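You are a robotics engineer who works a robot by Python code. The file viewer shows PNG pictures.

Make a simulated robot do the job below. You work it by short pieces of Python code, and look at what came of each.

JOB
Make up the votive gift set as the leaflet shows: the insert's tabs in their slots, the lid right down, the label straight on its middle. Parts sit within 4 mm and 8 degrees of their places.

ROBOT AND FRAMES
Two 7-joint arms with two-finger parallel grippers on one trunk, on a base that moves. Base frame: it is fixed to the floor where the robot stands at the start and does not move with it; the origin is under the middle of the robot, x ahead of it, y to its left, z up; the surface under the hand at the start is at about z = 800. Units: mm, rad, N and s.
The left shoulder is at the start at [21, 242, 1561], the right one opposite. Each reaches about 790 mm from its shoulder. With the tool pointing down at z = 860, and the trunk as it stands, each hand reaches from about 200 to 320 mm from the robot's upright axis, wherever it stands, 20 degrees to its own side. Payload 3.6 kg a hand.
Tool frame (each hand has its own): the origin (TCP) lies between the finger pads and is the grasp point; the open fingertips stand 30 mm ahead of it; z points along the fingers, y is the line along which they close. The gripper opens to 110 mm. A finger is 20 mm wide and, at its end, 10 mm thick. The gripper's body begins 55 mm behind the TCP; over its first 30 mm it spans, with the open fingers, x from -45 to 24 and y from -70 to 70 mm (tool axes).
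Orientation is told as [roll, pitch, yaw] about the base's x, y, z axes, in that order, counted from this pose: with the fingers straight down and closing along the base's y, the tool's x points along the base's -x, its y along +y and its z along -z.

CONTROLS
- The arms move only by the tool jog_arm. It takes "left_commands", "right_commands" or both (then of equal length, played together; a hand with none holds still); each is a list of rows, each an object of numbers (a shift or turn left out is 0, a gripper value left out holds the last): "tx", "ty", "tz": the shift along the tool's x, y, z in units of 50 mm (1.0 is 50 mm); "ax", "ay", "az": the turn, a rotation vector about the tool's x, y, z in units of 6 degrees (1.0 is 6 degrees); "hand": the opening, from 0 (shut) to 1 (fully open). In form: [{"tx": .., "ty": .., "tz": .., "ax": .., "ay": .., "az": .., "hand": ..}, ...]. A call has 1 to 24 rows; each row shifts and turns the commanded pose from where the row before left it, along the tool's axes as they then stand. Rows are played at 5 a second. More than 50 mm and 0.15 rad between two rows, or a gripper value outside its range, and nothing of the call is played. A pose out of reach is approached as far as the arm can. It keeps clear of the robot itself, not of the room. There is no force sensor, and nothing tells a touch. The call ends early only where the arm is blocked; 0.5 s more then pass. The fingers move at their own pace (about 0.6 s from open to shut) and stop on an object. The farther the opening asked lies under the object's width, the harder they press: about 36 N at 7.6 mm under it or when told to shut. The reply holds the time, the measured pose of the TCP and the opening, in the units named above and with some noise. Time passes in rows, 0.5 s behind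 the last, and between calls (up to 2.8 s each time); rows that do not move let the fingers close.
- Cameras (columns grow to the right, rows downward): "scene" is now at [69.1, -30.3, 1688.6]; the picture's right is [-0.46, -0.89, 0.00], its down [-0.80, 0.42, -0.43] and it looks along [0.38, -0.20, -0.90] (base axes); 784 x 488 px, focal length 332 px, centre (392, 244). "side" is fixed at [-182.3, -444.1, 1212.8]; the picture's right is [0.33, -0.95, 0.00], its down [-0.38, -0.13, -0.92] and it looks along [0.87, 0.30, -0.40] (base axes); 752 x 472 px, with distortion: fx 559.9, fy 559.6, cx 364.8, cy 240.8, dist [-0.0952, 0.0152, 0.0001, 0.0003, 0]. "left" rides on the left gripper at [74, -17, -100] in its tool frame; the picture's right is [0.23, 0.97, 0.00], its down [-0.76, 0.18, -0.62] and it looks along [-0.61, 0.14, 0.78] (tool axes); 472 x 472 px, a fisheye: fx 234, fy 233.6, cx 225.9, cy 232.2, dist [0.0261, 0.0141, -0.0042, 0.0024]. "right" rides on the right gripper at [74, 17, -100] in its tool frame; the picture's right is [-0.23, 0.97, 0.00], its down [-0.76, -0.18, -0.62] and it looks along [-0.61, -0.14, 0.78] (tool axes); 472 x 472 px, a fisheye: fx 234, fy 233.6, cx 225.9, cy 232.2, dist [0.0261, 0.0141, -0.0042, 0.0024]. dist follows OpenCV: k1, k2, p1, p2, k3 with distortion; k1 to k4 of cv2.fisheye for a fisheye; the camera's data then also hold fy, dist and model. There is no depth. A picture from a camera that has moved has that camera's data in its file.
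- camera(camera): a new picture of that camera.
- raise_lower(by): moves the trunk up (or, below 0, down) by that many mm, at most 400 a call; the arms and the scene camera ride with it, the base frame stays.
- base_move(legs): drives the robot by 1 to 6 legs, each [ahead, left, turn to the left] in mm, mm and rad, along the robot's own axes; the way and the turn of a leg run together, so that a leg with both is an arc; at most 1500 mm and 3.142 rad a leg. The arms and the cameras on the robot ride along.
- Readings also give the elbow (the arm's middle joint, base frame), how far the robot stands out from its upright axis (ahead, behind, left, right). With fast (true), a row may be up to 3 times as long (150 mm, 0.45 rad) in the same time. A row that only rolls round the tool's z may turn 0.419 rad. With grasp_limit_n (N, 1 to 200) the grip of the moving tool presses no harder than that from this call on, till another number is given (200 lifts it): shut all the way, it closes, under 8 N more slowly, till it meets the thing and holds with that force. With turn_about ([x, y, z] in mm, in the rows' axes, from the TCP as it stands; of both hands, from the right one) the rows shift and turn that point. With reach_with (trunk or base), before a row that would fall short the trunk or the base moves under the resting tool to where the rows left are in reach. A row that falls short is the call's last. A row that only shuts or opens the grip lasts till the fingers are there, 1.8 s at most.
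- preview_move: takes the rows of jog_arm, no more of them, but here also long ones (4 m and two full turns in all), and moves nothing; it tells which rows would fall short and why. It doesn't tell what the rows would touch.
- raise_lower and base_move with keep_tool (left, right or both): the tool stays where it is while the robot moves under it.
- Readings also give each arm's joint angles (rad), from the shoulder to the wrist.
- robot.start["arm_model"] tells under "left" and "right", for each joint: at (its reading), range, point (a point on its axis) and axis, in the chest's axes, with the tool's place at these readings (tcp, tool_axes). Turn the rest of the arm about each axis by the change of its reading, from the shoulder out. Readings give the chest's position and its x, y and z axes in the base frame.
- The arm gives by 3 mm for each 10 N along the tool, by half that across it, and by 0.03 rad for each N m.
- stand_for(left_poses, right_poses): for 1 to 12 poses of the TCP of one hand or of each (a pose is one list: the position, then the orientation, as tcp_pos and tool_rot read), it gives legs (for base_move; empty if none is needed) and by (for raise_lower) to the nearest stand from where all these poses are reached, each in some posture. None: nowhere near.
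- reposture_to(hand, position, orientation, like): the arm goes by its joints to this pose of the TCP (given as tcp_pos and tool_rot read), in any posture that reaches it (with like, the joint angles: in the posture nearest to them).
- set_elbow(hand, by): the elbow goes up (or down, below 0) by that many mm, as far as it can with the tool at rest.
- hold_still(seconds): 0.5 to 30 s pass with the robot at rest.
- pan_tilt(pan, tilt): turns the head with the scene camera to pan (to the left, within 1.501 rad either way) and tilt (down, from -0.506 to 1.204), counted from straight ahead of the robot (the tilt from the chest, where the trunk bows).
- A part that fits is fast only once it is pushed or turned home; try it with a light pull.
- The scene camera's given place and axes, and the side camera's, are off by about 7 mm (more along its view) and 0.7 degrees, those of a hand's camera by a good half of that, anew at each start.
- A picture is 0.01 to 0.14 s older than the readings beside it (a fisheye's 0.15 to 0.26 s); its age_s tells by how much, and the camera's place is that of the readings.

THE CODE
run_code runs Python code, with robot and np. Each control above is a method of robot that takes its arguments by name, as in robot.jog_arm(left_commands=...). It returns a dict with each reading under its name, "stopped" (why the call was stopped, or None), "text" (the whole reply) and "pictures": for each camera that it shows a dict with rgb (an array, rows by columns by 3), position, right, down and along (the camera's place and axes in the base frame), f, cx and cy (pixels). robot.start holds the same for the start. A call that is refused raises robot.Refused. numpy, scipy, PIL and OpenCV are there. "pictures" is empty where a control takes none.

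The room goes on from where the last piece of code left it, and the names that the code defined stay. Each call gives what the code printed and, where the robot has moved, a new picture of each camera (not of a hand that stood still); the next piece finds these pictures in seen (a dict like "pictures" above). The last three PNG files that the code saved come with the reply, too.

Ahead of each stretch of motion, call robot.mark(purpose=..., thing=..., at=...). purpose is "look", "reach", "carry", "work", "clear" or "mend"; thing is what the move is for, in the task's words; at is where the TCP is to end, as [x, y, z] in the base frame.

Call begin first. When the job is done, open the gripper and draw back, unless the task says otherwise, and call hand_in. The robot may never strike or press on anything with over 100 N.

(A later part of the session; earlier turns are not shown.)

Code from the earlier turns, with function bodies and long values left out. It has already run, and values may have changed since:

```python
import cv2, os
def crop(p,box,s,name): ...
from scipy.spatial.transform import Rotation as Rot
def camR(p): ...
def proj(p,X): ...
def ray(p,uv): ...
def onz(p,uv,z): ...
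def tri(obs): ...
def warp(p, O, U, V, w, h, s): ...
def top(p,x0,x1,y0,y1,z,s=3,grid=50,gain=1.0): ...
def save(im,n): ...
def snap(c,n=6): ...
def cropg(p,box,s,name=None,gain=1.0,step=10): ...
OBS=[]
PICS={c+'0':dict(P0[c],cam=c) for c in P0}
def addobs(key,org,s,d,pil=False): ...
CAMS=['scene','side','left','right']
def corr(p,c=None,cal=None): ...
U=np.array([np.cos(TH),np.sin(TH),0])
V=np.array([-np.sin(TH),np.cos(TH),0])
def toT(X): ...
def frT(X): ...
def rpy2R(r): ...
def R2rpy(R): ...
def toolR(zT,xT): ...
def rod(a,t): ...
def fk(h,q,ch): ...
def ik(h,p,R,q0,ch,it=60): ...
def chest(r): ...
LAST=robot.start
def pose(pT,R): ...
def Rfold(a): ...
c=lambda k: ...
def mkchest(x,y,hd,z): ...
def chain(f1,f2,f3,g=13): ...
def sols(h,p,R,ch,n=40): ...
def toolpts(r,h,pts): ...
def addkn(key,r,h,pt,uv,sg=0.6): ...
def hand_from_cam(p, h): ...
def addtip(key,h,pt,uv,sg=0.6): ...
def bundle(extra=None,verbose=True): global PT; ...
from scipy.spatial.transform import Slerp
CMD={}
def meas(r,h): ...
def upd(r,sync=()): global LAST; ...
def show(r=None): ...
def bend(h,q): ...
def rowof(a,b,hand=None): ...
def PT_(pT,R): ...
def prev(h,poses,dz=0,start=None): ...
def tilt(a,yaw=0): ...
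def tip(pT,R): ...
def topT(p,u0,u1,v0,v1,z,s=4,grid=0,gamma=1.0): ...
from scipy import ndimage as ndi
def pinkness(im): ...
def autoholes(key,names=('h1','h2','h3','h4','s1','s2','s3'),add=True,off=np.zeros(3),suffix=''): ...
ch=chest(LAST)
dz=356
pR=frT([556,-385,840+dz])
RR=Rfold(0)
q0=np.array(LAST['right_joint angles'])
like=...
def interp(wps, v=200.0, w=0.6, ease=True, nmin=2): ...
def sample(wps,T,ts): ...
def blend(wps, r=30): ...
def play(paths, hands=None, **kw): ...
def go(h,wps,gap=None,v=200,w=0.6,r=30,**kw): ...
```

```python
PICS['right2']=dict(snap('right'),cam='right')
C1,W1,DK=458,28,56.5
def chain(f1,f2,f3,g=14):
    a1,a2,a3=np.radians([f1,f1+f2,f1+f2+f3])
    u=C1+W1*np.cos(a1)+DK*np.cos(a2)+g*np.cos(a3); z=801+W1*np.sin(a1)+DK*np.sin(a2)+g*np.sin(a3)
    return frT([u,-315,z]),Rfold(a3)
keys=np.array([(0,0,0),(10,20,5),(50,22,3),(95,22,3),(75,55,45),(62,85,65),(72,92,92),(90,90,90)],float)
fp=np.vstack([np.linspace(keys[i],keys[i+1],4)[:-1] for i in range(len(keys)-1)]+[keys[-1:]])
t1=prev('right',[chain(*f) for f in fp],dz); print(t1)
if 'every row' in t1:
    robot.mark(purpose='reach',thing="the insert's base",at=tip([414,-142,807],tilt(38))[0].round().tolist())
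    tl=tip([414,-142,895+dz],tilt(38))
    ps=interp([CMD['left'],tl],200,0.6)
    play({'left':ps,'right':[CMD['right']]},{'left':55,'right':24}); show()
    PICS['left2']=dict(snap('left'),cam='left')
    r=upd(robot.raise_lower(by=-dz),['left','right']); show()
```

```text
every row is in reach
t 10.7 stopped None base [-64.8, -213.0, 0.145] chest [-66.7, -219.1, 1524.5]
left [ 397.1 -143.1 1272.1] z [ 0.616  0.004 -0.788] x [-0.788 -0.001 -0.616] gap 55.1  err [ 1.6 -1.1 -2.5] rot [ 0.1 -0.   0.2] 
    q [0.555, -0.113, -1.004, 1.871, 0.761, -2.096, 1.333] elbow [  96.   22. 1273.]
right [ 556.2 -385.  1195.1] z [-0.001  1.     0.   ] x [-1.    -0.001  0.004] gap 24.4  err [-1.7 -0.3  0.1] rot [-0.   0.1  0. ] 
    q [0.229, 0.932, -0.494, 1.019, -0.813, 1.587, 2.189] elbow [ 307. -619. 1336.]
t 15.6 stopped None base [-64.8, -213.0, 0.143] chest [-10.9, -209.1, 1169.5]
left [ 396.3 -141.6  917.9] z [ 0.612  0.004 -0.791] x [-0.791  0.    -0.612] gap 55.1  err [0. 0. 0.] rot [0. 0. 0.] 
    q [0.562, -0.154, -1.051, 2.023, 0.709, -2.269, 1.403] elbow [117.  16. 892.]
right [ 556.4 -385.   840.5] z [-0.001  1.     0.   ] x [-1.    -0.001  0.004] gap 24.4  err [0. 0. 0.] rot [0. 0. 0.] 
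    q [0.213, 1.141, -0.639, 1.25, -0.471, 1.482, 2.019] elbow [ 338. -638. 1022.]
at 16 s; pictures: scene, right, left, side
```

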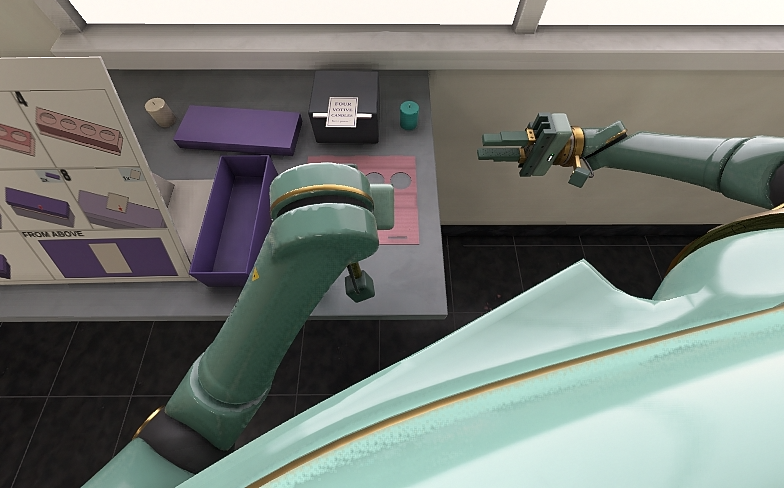

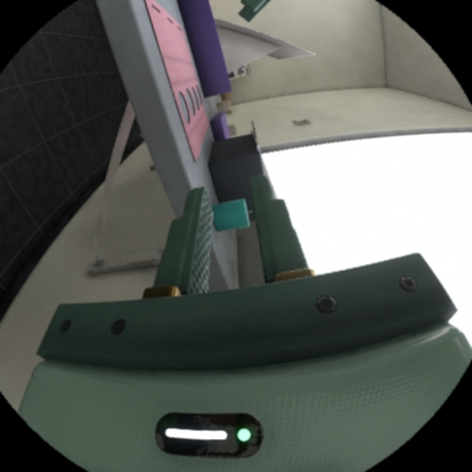

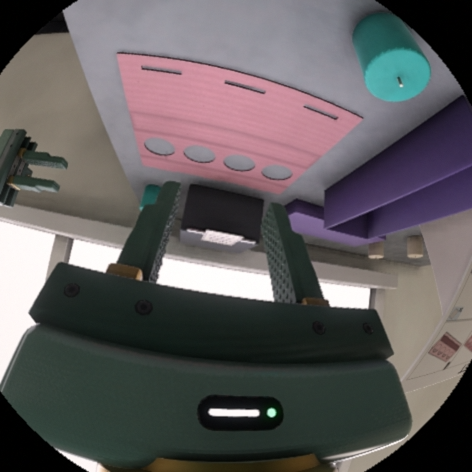

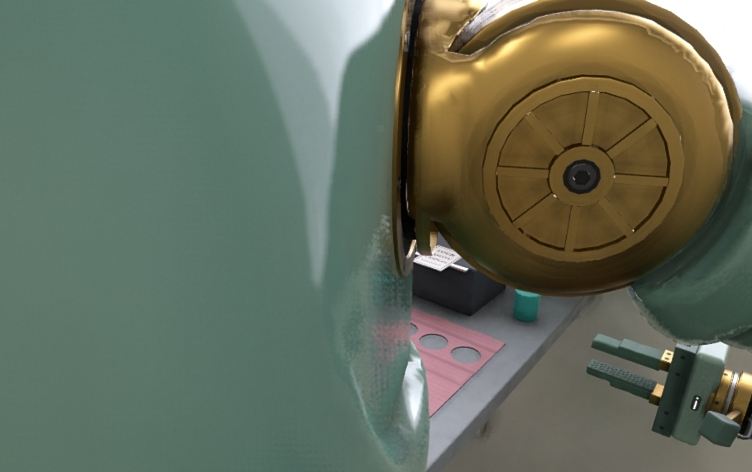

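```python
print(LAST['chest axes'],LAST['stands out'])
for c_ in CAMS: PICS[c_+'3']=dict(snap(c_,8),cam=c_)
print(prev('left',[tip([414,-142,807],tilt(38)),tip([414,-204,807],tilt(38)),tip([383,-204,802],tilt(0))]))
print(prev('right',[chain(*f) for f in fp]))
def overlay(key,box,s,name,gain=1.2,names=None):
    p=PICS[key]; im=cropg(p,box,s,gain=gain); q=corr(p)
    for n,X in PT.items():
        if names and n not in names: continue
        if (X-q['position'])@q['along']<-20: continue
        uv=(proj(q,X)-box[:2])*s
        if 0<=uv[0]<im.shape[1] and 0<=uv[1]<im.shape[0]:
            cv2.circle(im,(int(round(uv[0])),int(round(uv[1]))),2,(255,255,0),-1); cv2.putText(im,n,(int(uv[0])+6,int(uv[1])-6),0,0.4,(255,255,0),1)
    save(im,name)
overlay('left3',(100,10,450,280),4,'a.png')
overlay('right3',(120,0,320,260),5,'b.png')
overlay('scene3',(130,50,460,330),4.5,'c.png')
```

```text
[[0.9763, 0.1416, -0.1634], [-0.1435, 0.9897, 0.0003], [0.1618, 0.0232, 0.9866]] [440.0, 311.0, 302.0, 611.0]
every row is in reach
every row is in reach
at 16 s; pictures: scene, side, a.png, b.png, c.png
```

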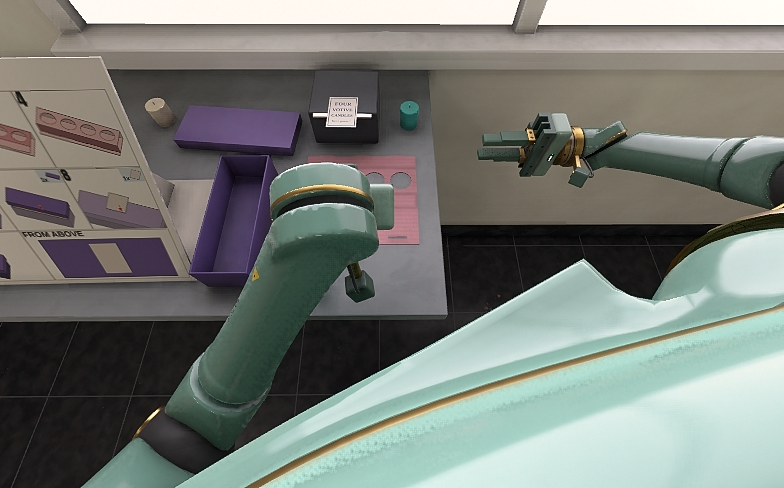

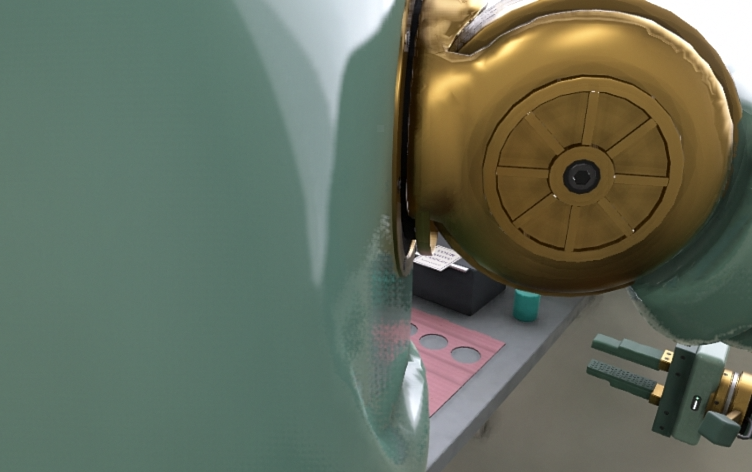

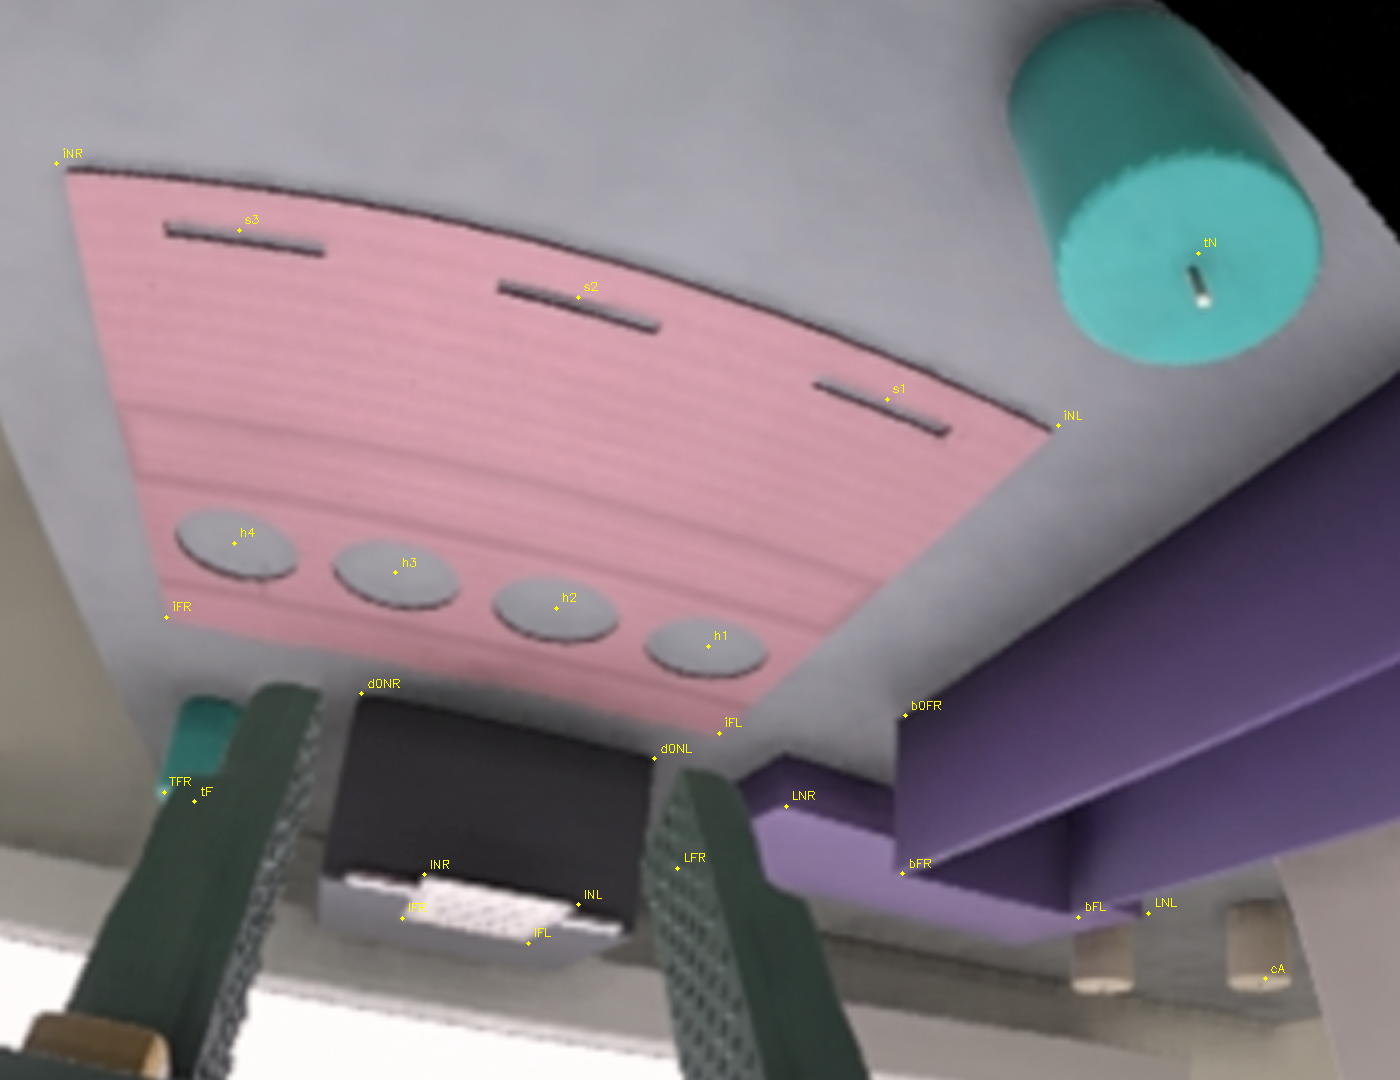

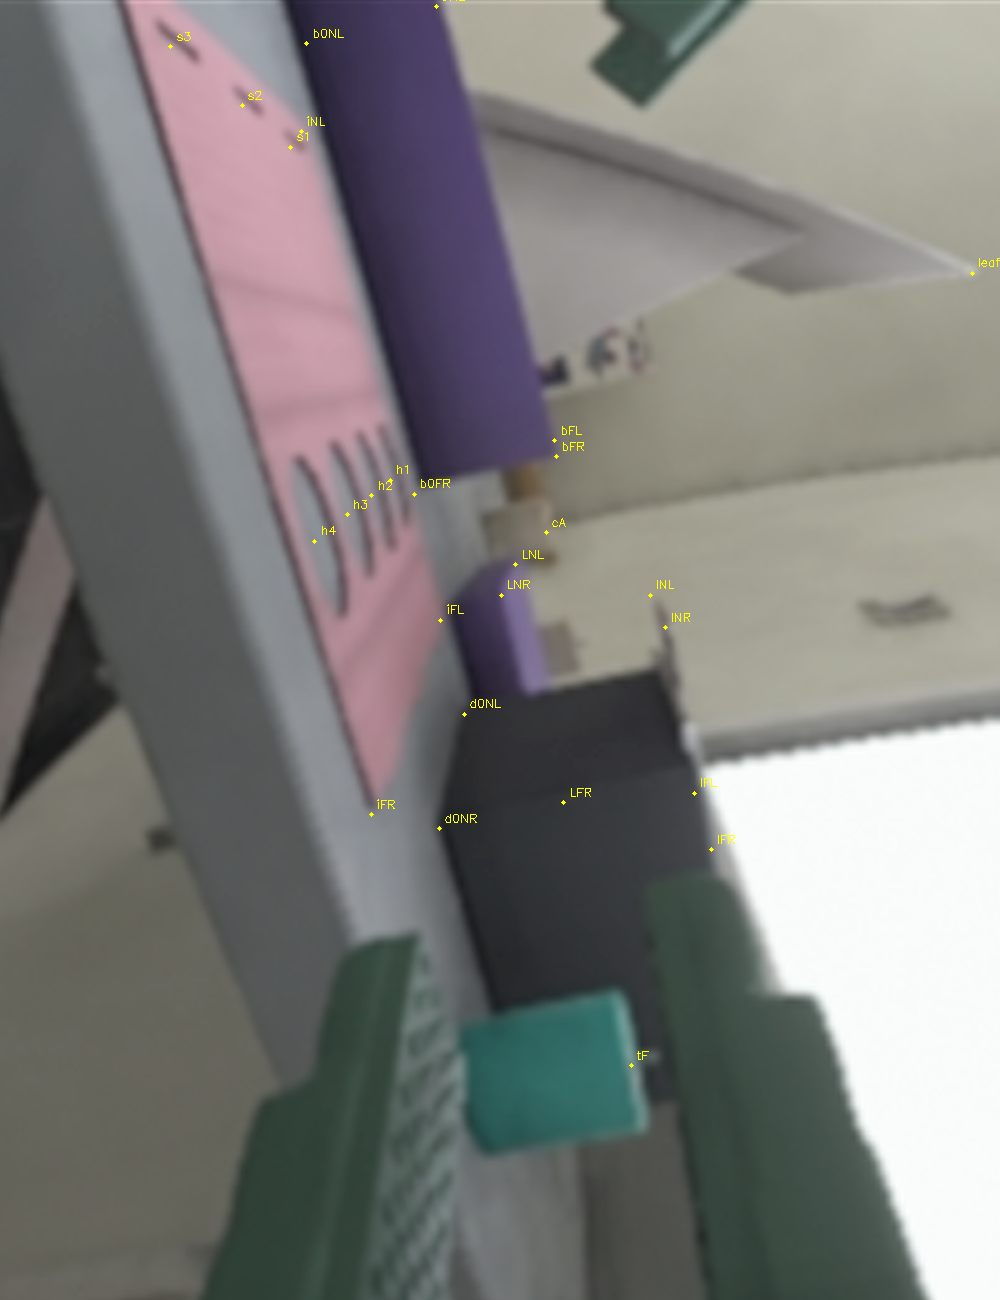

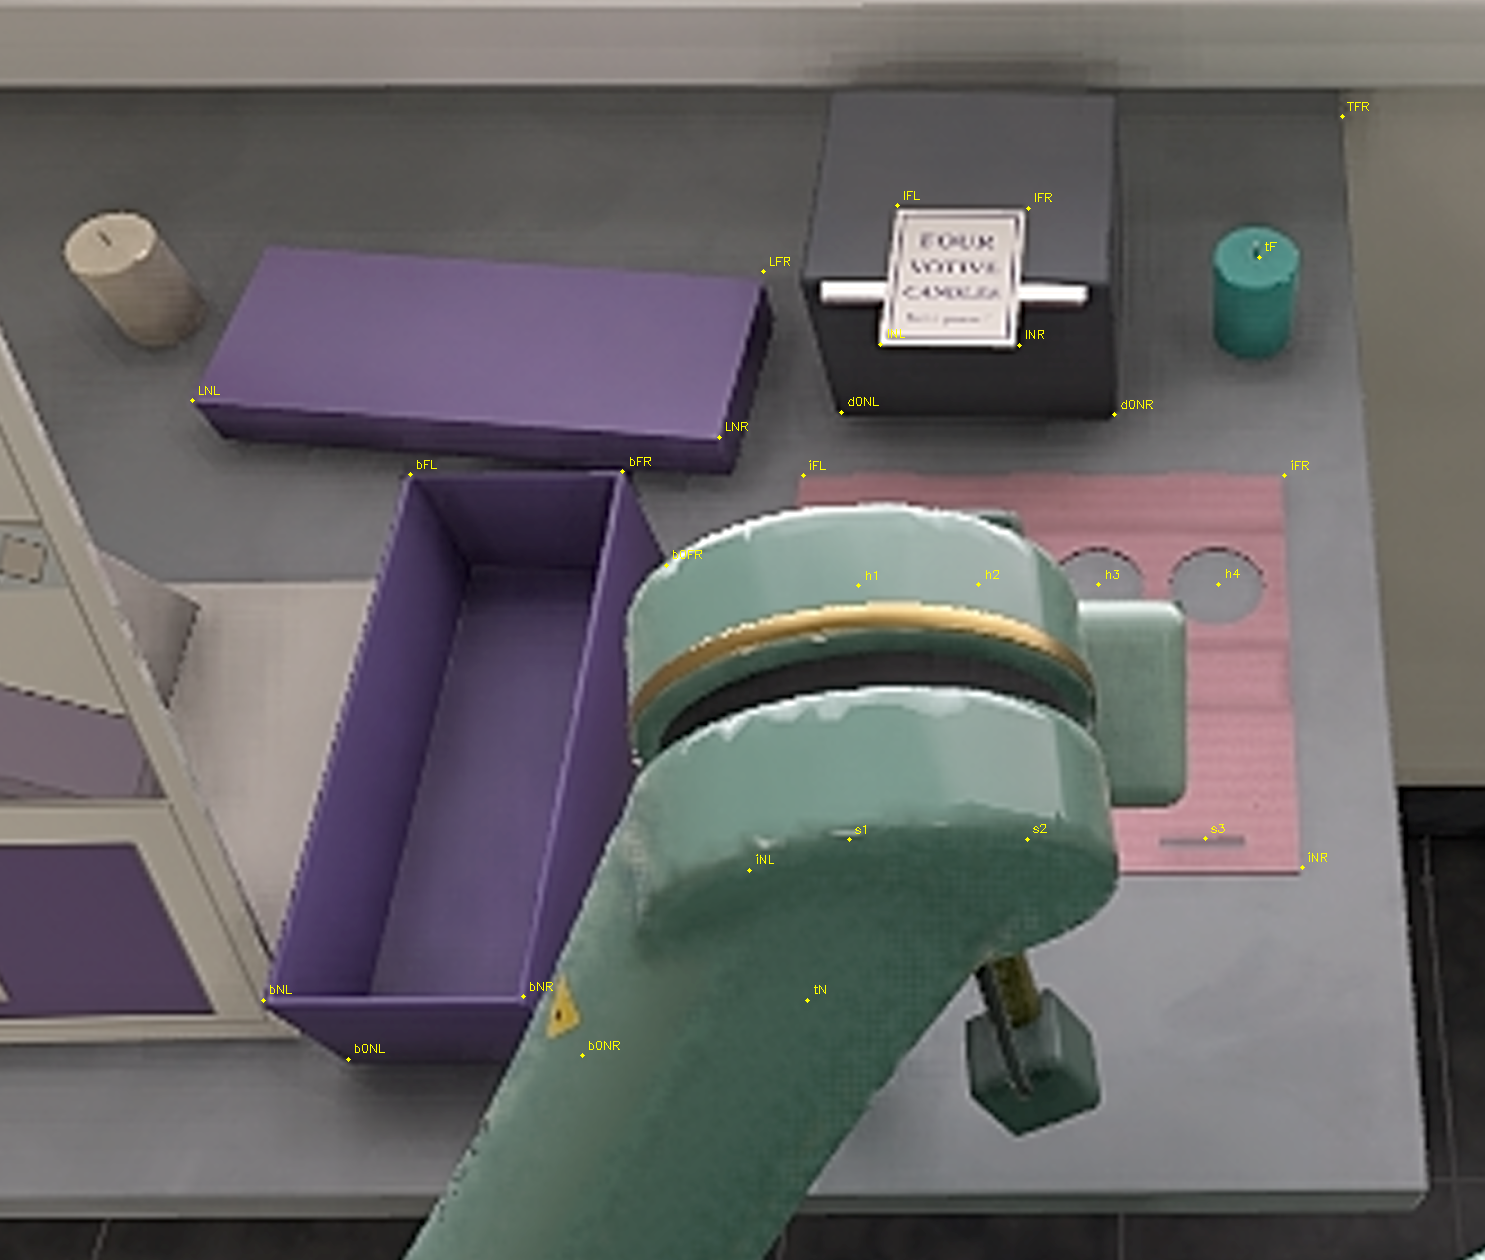

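```python
OBS[:]=[o for o in OBS if o[1]!='TFR']
addobs('left3',(100,10),4,dict(iNR=(67,172),iNL=(1053,432),iFR=(167,617),iFL=(718,735),s3=(245,238),s2=(579,306),s1=(881,408),tN=(1191,264),d0NR=(361,694),d0NL=(655,761),b0FR=(898,716),bFR=(898,875),bFL=(1072,915),LNR=(785,806),LNL=(1143,913),cA=(1259,982),cB=(1103,985),lNR=(425,877),lNL=(577,906),L0NR=(786,753)))
addobs('right3',(120,0),5,dict(iFR=(376,803),s3=(178,41),s2=(249,99),s1=(295,141),b0FR=(421,480),bFR=(555,456),d0NR=(440,815),tF=(634,1058),leafTR=(975,272),lNL=(655,594)))
addobs('scene3',(130,50),4.5,dict(bFL=(407,475),bFR=(624,472),bNL=(266,1000),bNR=(526,999),b0NL=(348,1061),LNL=(194,402),LNR=(721,438),LFR=(763,281),LFL=(268,247),L0NR=(733,474),lFL=(897,208),lFR=(1027,210),lNL=(880,345),lNR=(1019,346),d0NL=(842,414),d0NR=(1114,418),tF=(1256,255),iFL=(799,477),iFR=(1282,477),iNR=(1300,872),s3=(1202,842),cB=(111,245)))
addobs('side0',(160,90),5,dict(cB=(658,615),LFL=(790,678),L0NR=(1048,1000)))
addtip('right3','right',[10,-12.2,30],(120+419/5,933/5)); addtip('right3','right',[10,12.2,30],(120+645/5,882/5))
addtip('left3','left',[10,-27.55,30],(100+322/4,10+690/4)); addtip('left3','left',[10,27.55,30],(100+683/4,10+768/4))
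autoholes('left3',('h1','h2','h3','h4')); autoholes('scene3',('h4',)); autoholes('left2',('h1','h2','h3','h4')); autoholes('right2',('h1','h2','h3'))
bundle()
for n in PT: print(n,toT(PT[n]).round(1))
zt=PT['s2'][2]
save(topT(corr(PICS['left3']),375,585,-290,-30,zt,5,20),'a.png')
save(topT(corr(PICS['left3']),380,420,-180,-110,zt,16,5),'b.png')
```

```text
left3 h1 [516.  -72.1 800.4] size 34.75 36.5
left3 h2 [ 515.5 -119.7  800.4] size 35.0 36.75
left3 h3 [ 515.  -167.2  800.4] size 35.25 36.75
left3 h4 [ 514.3 -214.9  800.4] size 35.75 36.5
left2 h1 [518.  -72.2 800.4] size 36.0 36.5
left2 h2 [ 517.7 -120.1  800.4] size 36.5 36.75
left2 h3 [ 516.9 -167.9  800.4] size 36.25 36.75
left2 h4 [ 516.4 -215.9  800.4] size 35.75 36.25
right2 h1 [514.1 -68.3 800.4] size 35.25 34.5
right2 h2 [ 514.  -116.5  800.4] size 35.75 35.0
right2 h3 [ 513.7 -164.3  800.4] size 36.25 35.25
scene0 27 rms 0.24 mean [-0.03  0.02] []
side0 33 rms 0.22 mean [0.   0.01] []
   known [1.1 0. ]
   known [-1.3 -0.2]
   known [-0.  -0.1]
   known [-1.3 -0.1]
left0 24 rms 0.23 mean [-0.09  0.  ] []
   known [ 2.9 -0.4]
   known [3.  0.7]
   known [-0.4 -1.7]
   known [-1.2 -0.2]
right0 24 rms 0.35 mean [ 0.09 -0.16] [('b0FR', [-0.3, -1.2])]
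   known [-0.  -1.2]
   known [1.1 0.1]
   known [-0.6 -0.4]
   known [-0.5  0.4]
scene1 4 rms 0.12 mean [ 0.15 -0.06] []
left1 7 rms 0.29 mean [0.21 0.06] []
right1 4 rms 0.64 mean [-0.1   0.81] []
right2 3 rms 0.54 mean [-0.76 -0.05] []
left2 4 rms 0.3 mean [ 0.18 -0.38] []
scene3 22 rms 0.29 mean [ 0.02 -0.02] []
left3 24 rms 0.26 mean [-0.04  0.09] []
   known [ 3.2 -0.5]
   known [-0.4 -1.6]
right3 10 rms 0.41 mean [0.01 0.34] [('d0NR', [0.3, 1.2])]
   known [ 1.8 -1.5]
   known [-1.2  0.1]
scene [ 0.6 -0.1  4.5] [0.11 0.73 0.35]
side [0.7 0.5 0.2] [-0.   -0.27 -0.37]
left [ 1.8 -4.8  0.8] [-0.25  0.02 -0.39]
right [-3.  -0.8 13. ] [-0.09 -0.1  -0.04]
L0NR [572.2 -15.6 801.1]
LFL [680.7 191.4 822. ]
LFR [658.9 -24.7 824.8]
LNL [594.8 201.1 820.3]
LNR [571.8 -15.6 822.5]
b0FR [523.2   3.3 801.5]
b0NL [319.4  87.7 798. ]
b0NR [319.2   7.3 799.1]
bFL [524.8  83.2 855.9]
bFR [526.3   5.6 855.2]
bNL [319.5  85.8 854.3]
bNR [318.6   5.4 855.6]
cA [593.2 298.2 840.8]
cB [660.6 240.3 841.4]
d0NL [603.3 -58.  802.5]
d0NR [ 600.5 -173.9  802.1]
h1 [514.  -72.1 801.6]
h2 [ 513.8 -119.9  801.6]
h3 [ 513.3 -167.7  801.6]
h4 [ 512.9 -215.6  801.6]
iFL [569.9 -44.4 801.6]
iFR [ 567.5 -244.4  801.7]
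iNL [387.8 -42.8 801.6]
iNR [ 386.5 -242.1  801.5]
lFL [639.6 -91.1 876.2]
lFR [ 638.9 -142.   875.4]
lNL [568.9 -89.5 874.8]
lNR [ 568.  -140.6  874.7]
leafTR [ 477.7  102.8 1063.9]
s1 [399.9 -77.8 801.7]
s2 [ 399.1 -142.6  801.9]
s3 [ 398.6 -207.3  801.8]
tF [ 649.2 -234.5  842. ]
tN [322.1 -78.2 840.2]
at 16 s; pictures: a.png, b.png
```

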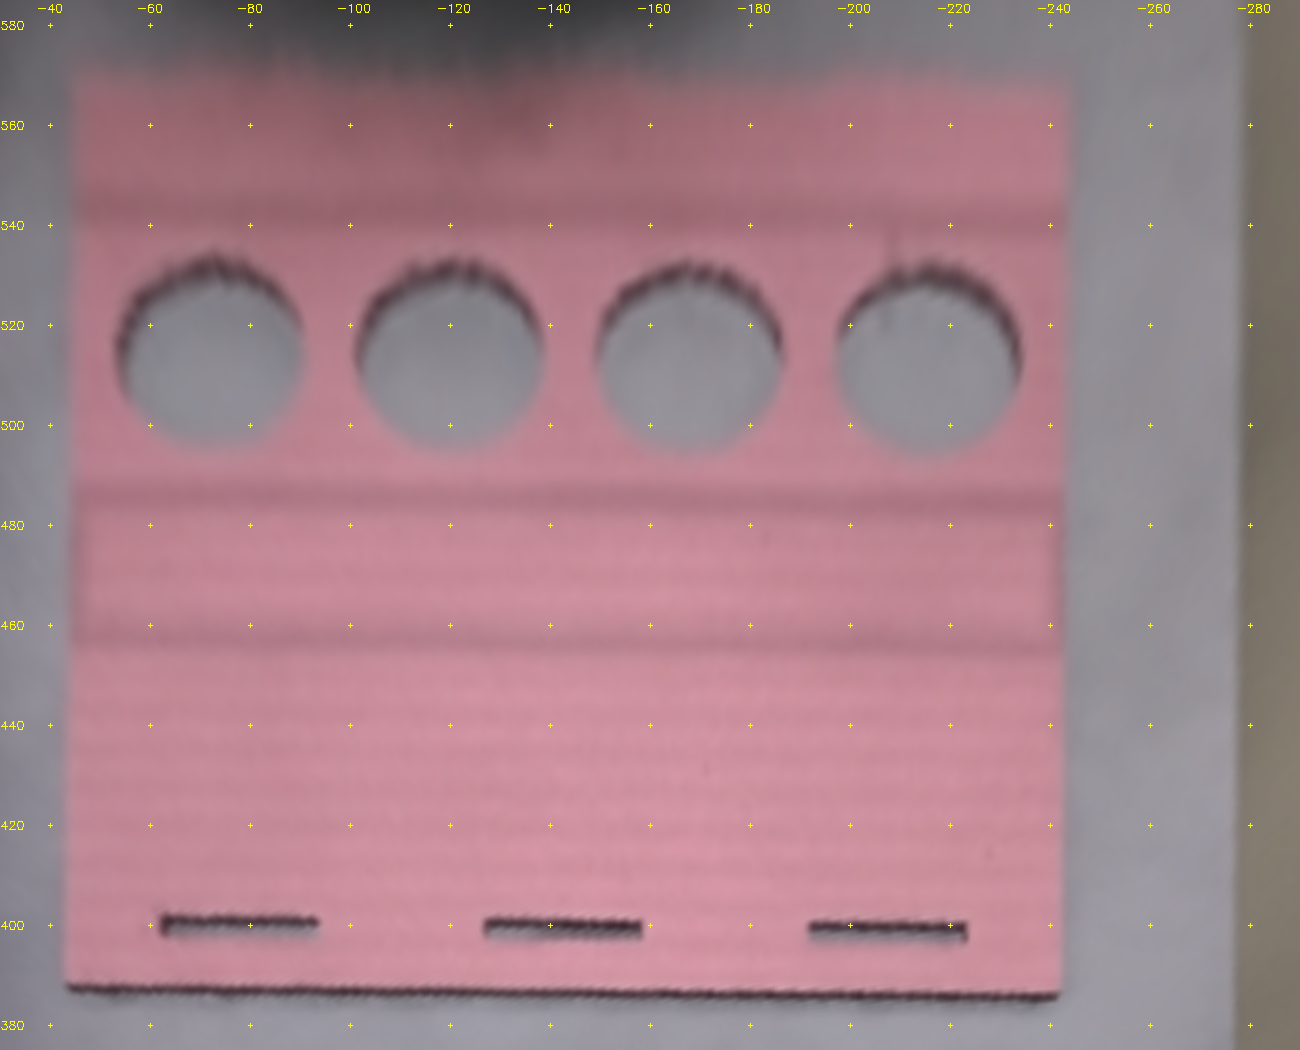

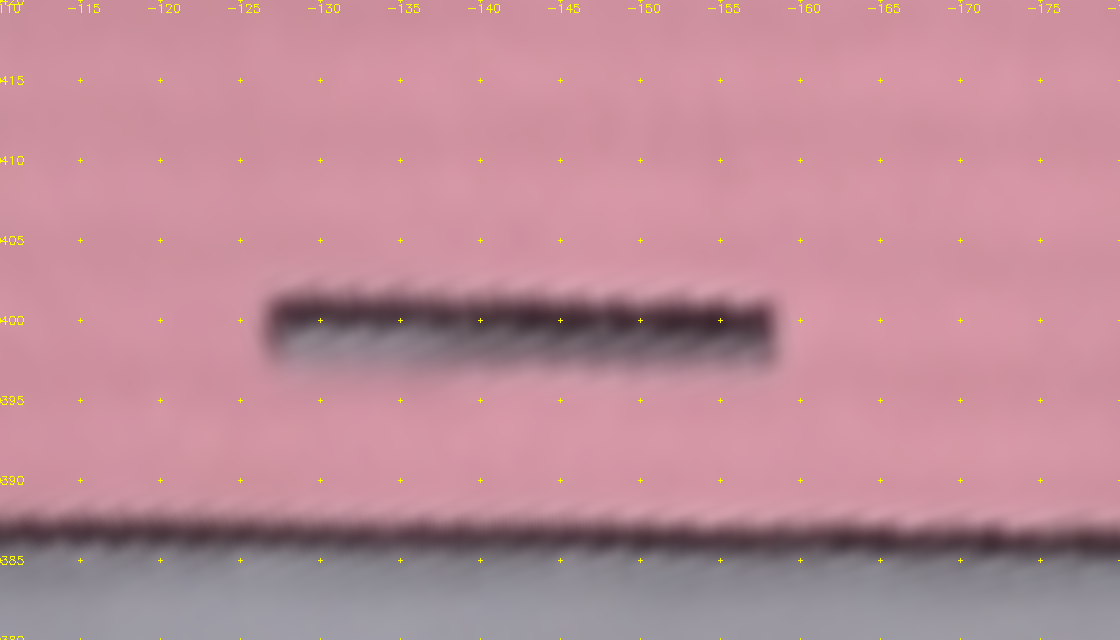

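```python
def rd(n=5):
    # averaged readings, no motion
    rs=[robot.camera(camera='side') for i in range(n)]
    return rs
print(robot.camera(camera='side').keys())
YS=-0.45
robot.mark(purpose='reach',thing="the insert's base",at=tip([414,-142.6,806],tilt(38))[0].round().tolist())
go('left',[tip([414,-142.6,813],tilt(38,YS))],v=130); show()
```

```text
dict_keys(['stopped', 'text', 'taken', 'pictures'])
t 17.2 stopped None base [-64.8, -213.0, 0.143] chest [-8.7, -209.3, 1168.4]
left [ 395.6 -143.1  836.8] z [ 0.621 -0.013 -0.784] x [-0.784  0.007 -0.621] gap 55.1  err [ 0.1 -0.6  0.2] rot [-0.3 -0.4 -0.3] 
    q [0.586, 0.005, -1.206, 1.906, 0.543, -1.888, 1.381] elbow [ 99.  62. 884.]
right [ 556.2 -385.2  840.2] z [-0.001  1.     0.   ] x [-1.    -0.001  0.004] gap 24.4  err [-0.2 -0.2 -0.3] rot [0. 0. 0.] 
    q [0.209, 1.147, -0.635, 1.258, -0.466, 1.477, 2.021] elbow [ 340. -641. 1023.]
at 17 s; pictures: scene, left, side
```

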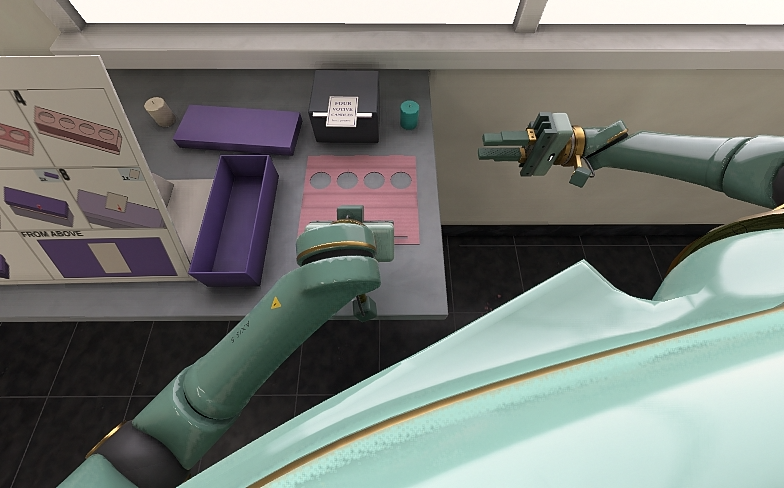

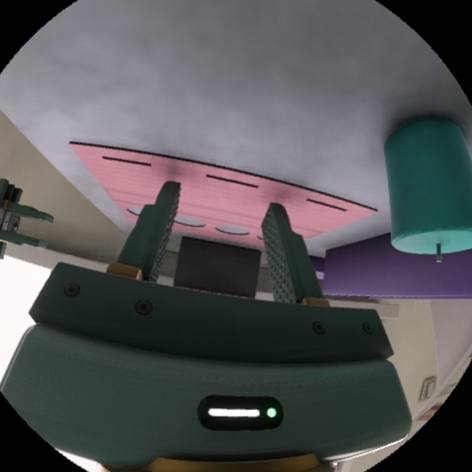

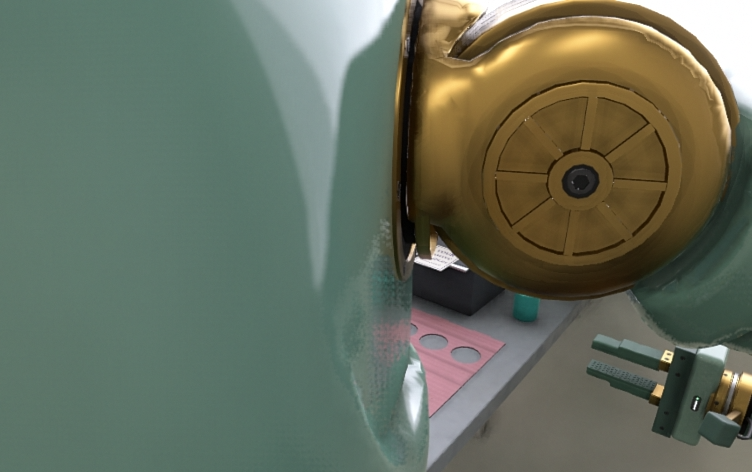

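```python
PICS['left4']=dict(snap('left'),cam='left'); PICS['scene4']=dict(snap('scene'),cam='scene')
def lowedge(r,h='left',g=None):
    g=(g or r[h+'_finger_gap'])/2+5
    return toT(toolpts(r,h,[[10,g,30],[10,-g,30],[-10,g,30],[-10,-g,30]])).round(1)
robot.mark(purpose='work',thing="the insert (slide it over the table's edge)",at=tip([414,-205,806],tilt(38))[0].round().tolist())
go('left',[tip([414,-142.6,805.3],tilt(38,YS))],v=25); show(); print(lowedge(LAST))
```

```text
t 18.0 stopped None base [-64.8, -213.0, 0.145] chest [-8.9, -209.2, 1168.5]
left [ 396.2 -143.4  831.3] z [ 0.625 -0.01  -0.781] x [-0.781  0.009 -0.625] gap 55.1  err [ 0.7 -1.   2.4] rot [-0.1 -0.7 -0.3] 
    q [0.588, 0.012, -1.215, 1.895, 0.525, -1.861, 1.377] elbow [ 98.  66. 886.]
right [ 556.1 -385.   840.2] z [-0.001  1.     0.   ] x [-1.    -0.001  0.004] gap 24.4  err [-0.3 -0.  -0.3] rot [0. 0. 0.] 
    q [0.209, 1.147, -0.637, 1.258, -0.468, 1.478, 2.021] elbow [ 340. -641. 1023.]
[[ 407.6 -111.1  801.6]
 [ 406.7 -176.2  801.7]
 [ 423.2 -111.3  814.1]
 [ 422.3 -176.4  814.2]]
at 18 s; pictures: scene, left, side
```

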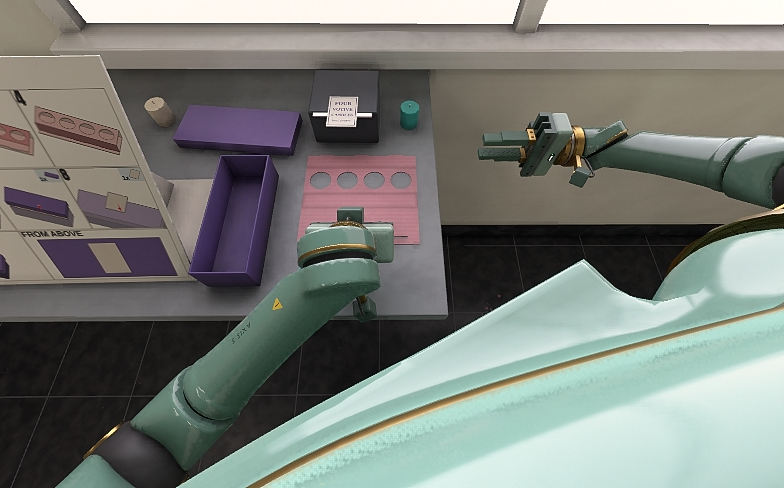

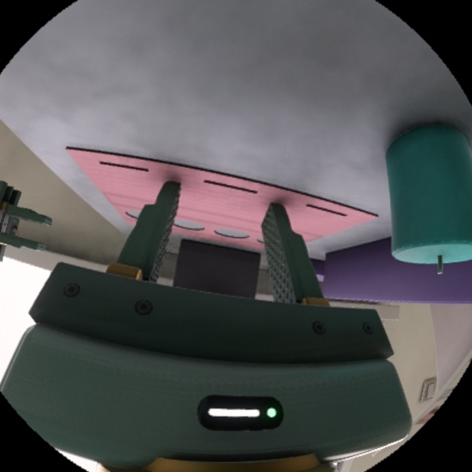

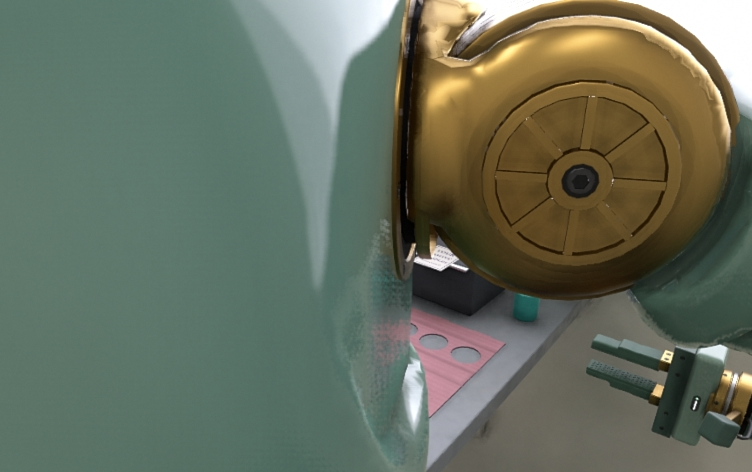

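```python
pl=interp([CMD['left'],tip([413.5,-202,805.5],tilt(38,YS))],50,0.6)
pr=sample([CMD['right'],(frT([554,-352,808]),Rfold(0))],[0,1],np.linspace(0,1,len(pl)+1)[1:])
play({'left':pl,'right':pr}); show(); print(lowedge(LAST))
for c_ in ['scene','left','right']: PICS[c_+'5']=dict(snap(c_,8),cam=c_)
save(topT(corr(PICS['scene5']),375,585,-340,-60,801.6,5,20),'a.png')
cropg(PICS['right5'],(120,40,320,260),5,'b.png',1.2)
```

```text
t 19.9 stopped None base [-64.8, -213.0, 0.143] chest [-8.9, -208.9, 1168.6]
left [ 395.6 -202.   831.9] z [ 0.626 -0.007 -0.779] x [-0.779  0.007 -0.626] gap 55.1  err [ 0.6 -0.1  2.8] rot [-0.1 -0.8 -0.1] 
    q [0.562, -0.14, -1.288, 1.772, 0.449, -1.888, 1.44] elbow [108.  15. 886.]
right [ 554.8 -349.7  808.8] z [-0.002  1.     0.003] x [-1.    -0.002 -0.006] gap 24.4  err [0.8 2.3 0.8] rot [ 0.2 -0.3  0.1] 
    q [0.281, 1.023, -0.682, 1.19, -0.525, 1.435, 2.019] elbow [ 340. -618.  993.]
[[ 406.9 -169.6  802.2]
 [ 406.3 -234.7  802.3]
 [ 422.5 -169.7  814.8]
 [ 421.9 -234.8  814.8]]
at 20 s; pictures: scene, right, left, side, a.png, b.png
```

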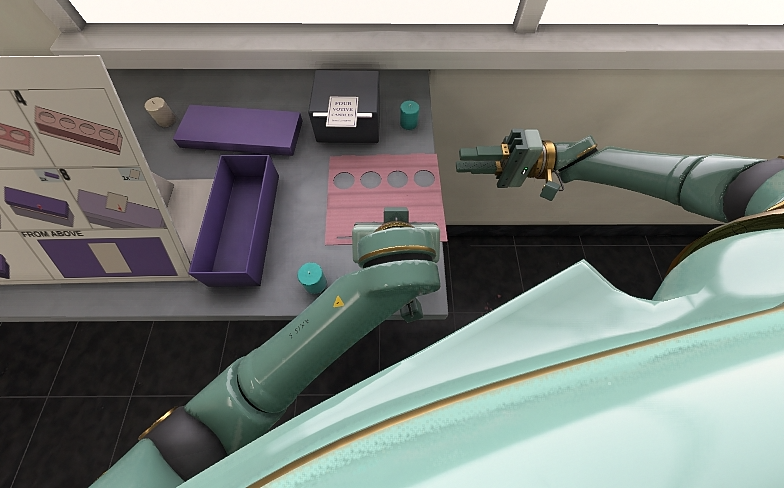

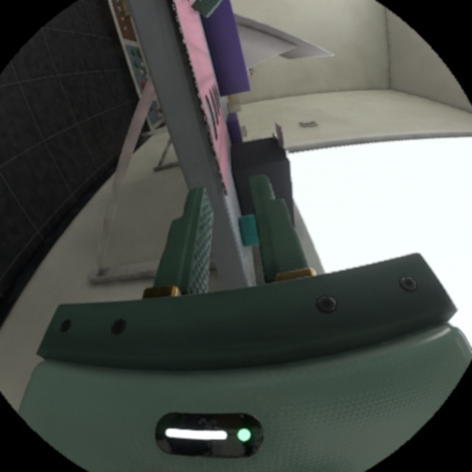

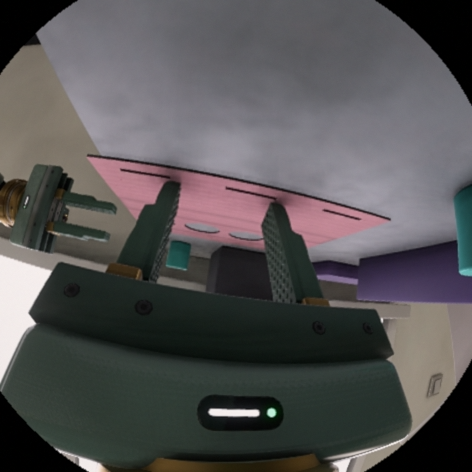

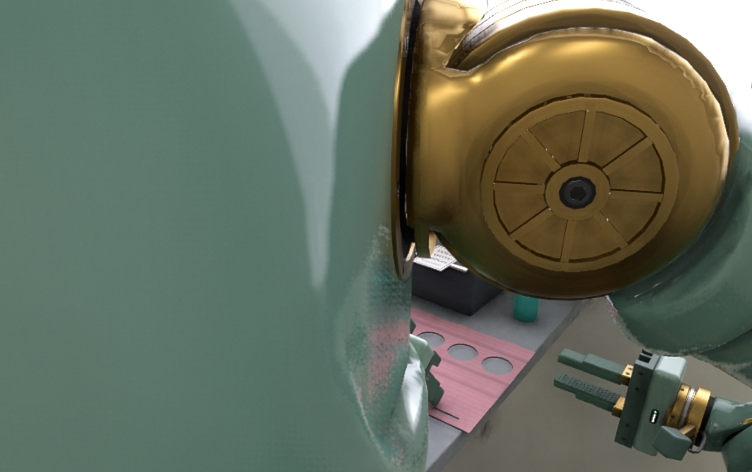

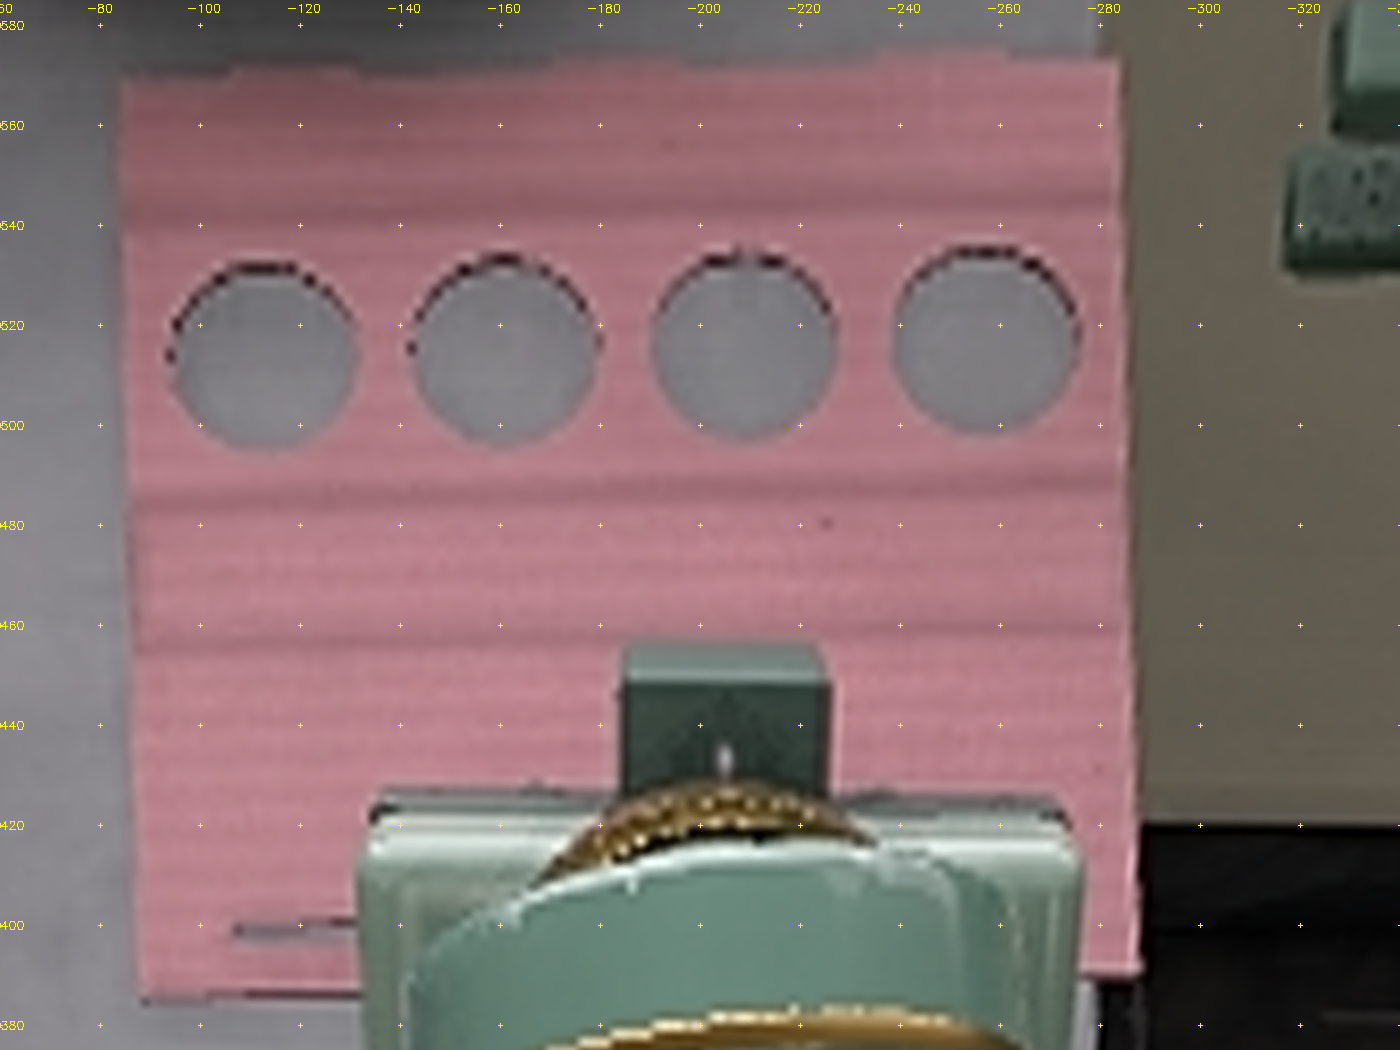

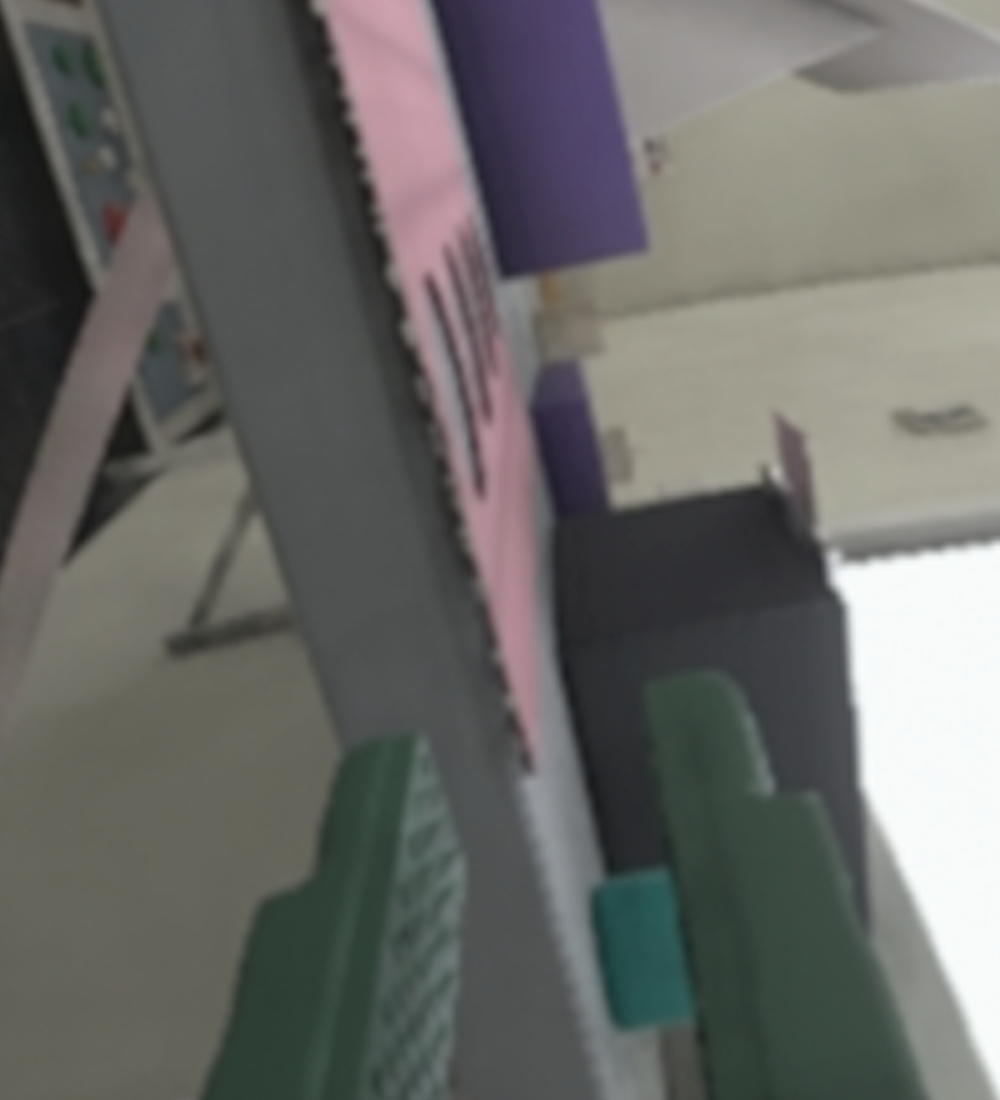

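```python
go('left',[tip([413.5,-226,805.8],tilt(38,-1.8))],v=40); show(); print(lowedge(LAST))
for c_ in ['scene','left','right','side']: PICS[c_+'6']=dict(snap(c_,8),cam=c_)
save(topT(corr(PICS['scene6']),375,585,-340,-60,801.6,5,20),'a.png')
save(topT(corr(PICS['side6']),375,585,-340,-160,801.6,5,20),'c.png')
cropg(PICS['right6'],(120,40,320,260),5,'b.png',1.2)
```

```text
t 21.1 stopped None base [-64.8, -213.1, 0.143] chest [-8.8, -209.0, 1168.6]
left [ 395.7 -225.6  831.9] z [ 0.62  -0.016 -0.784] x [-0.784  0.023 -0.62 ] gap 54.9  err [ 0.7 -0.1  2.5] rot [ 0.1 -0.3  0.2] 
    q [0.557, -0.199, -1.311, 1.714, 0.431, -1.883, 1.44] elbow [113.   2. 888.]
right [ 554.9 -350.1  809. ] z [-0.001  1.     0.002] x [-1.    -0.001 -0.006] gap 24.4  err [0.9 1.9 1. ] rot [ 0.1 -0.3  0. ] 
    q [0.279, 1.025, -0.681, 1.192, -0.525, 1.435, 2.021] elbow [ 340. -618.  993.]
[[ 407.4 -193.4  802.2]
 [ 405.5 -258.3  802.1]
 [ 423.  -193.8  814.6]
 [ 421.2 -258.7  814.5]]
at 21 s; pictures: scene, left, side, a.png, c.png, b.png
```

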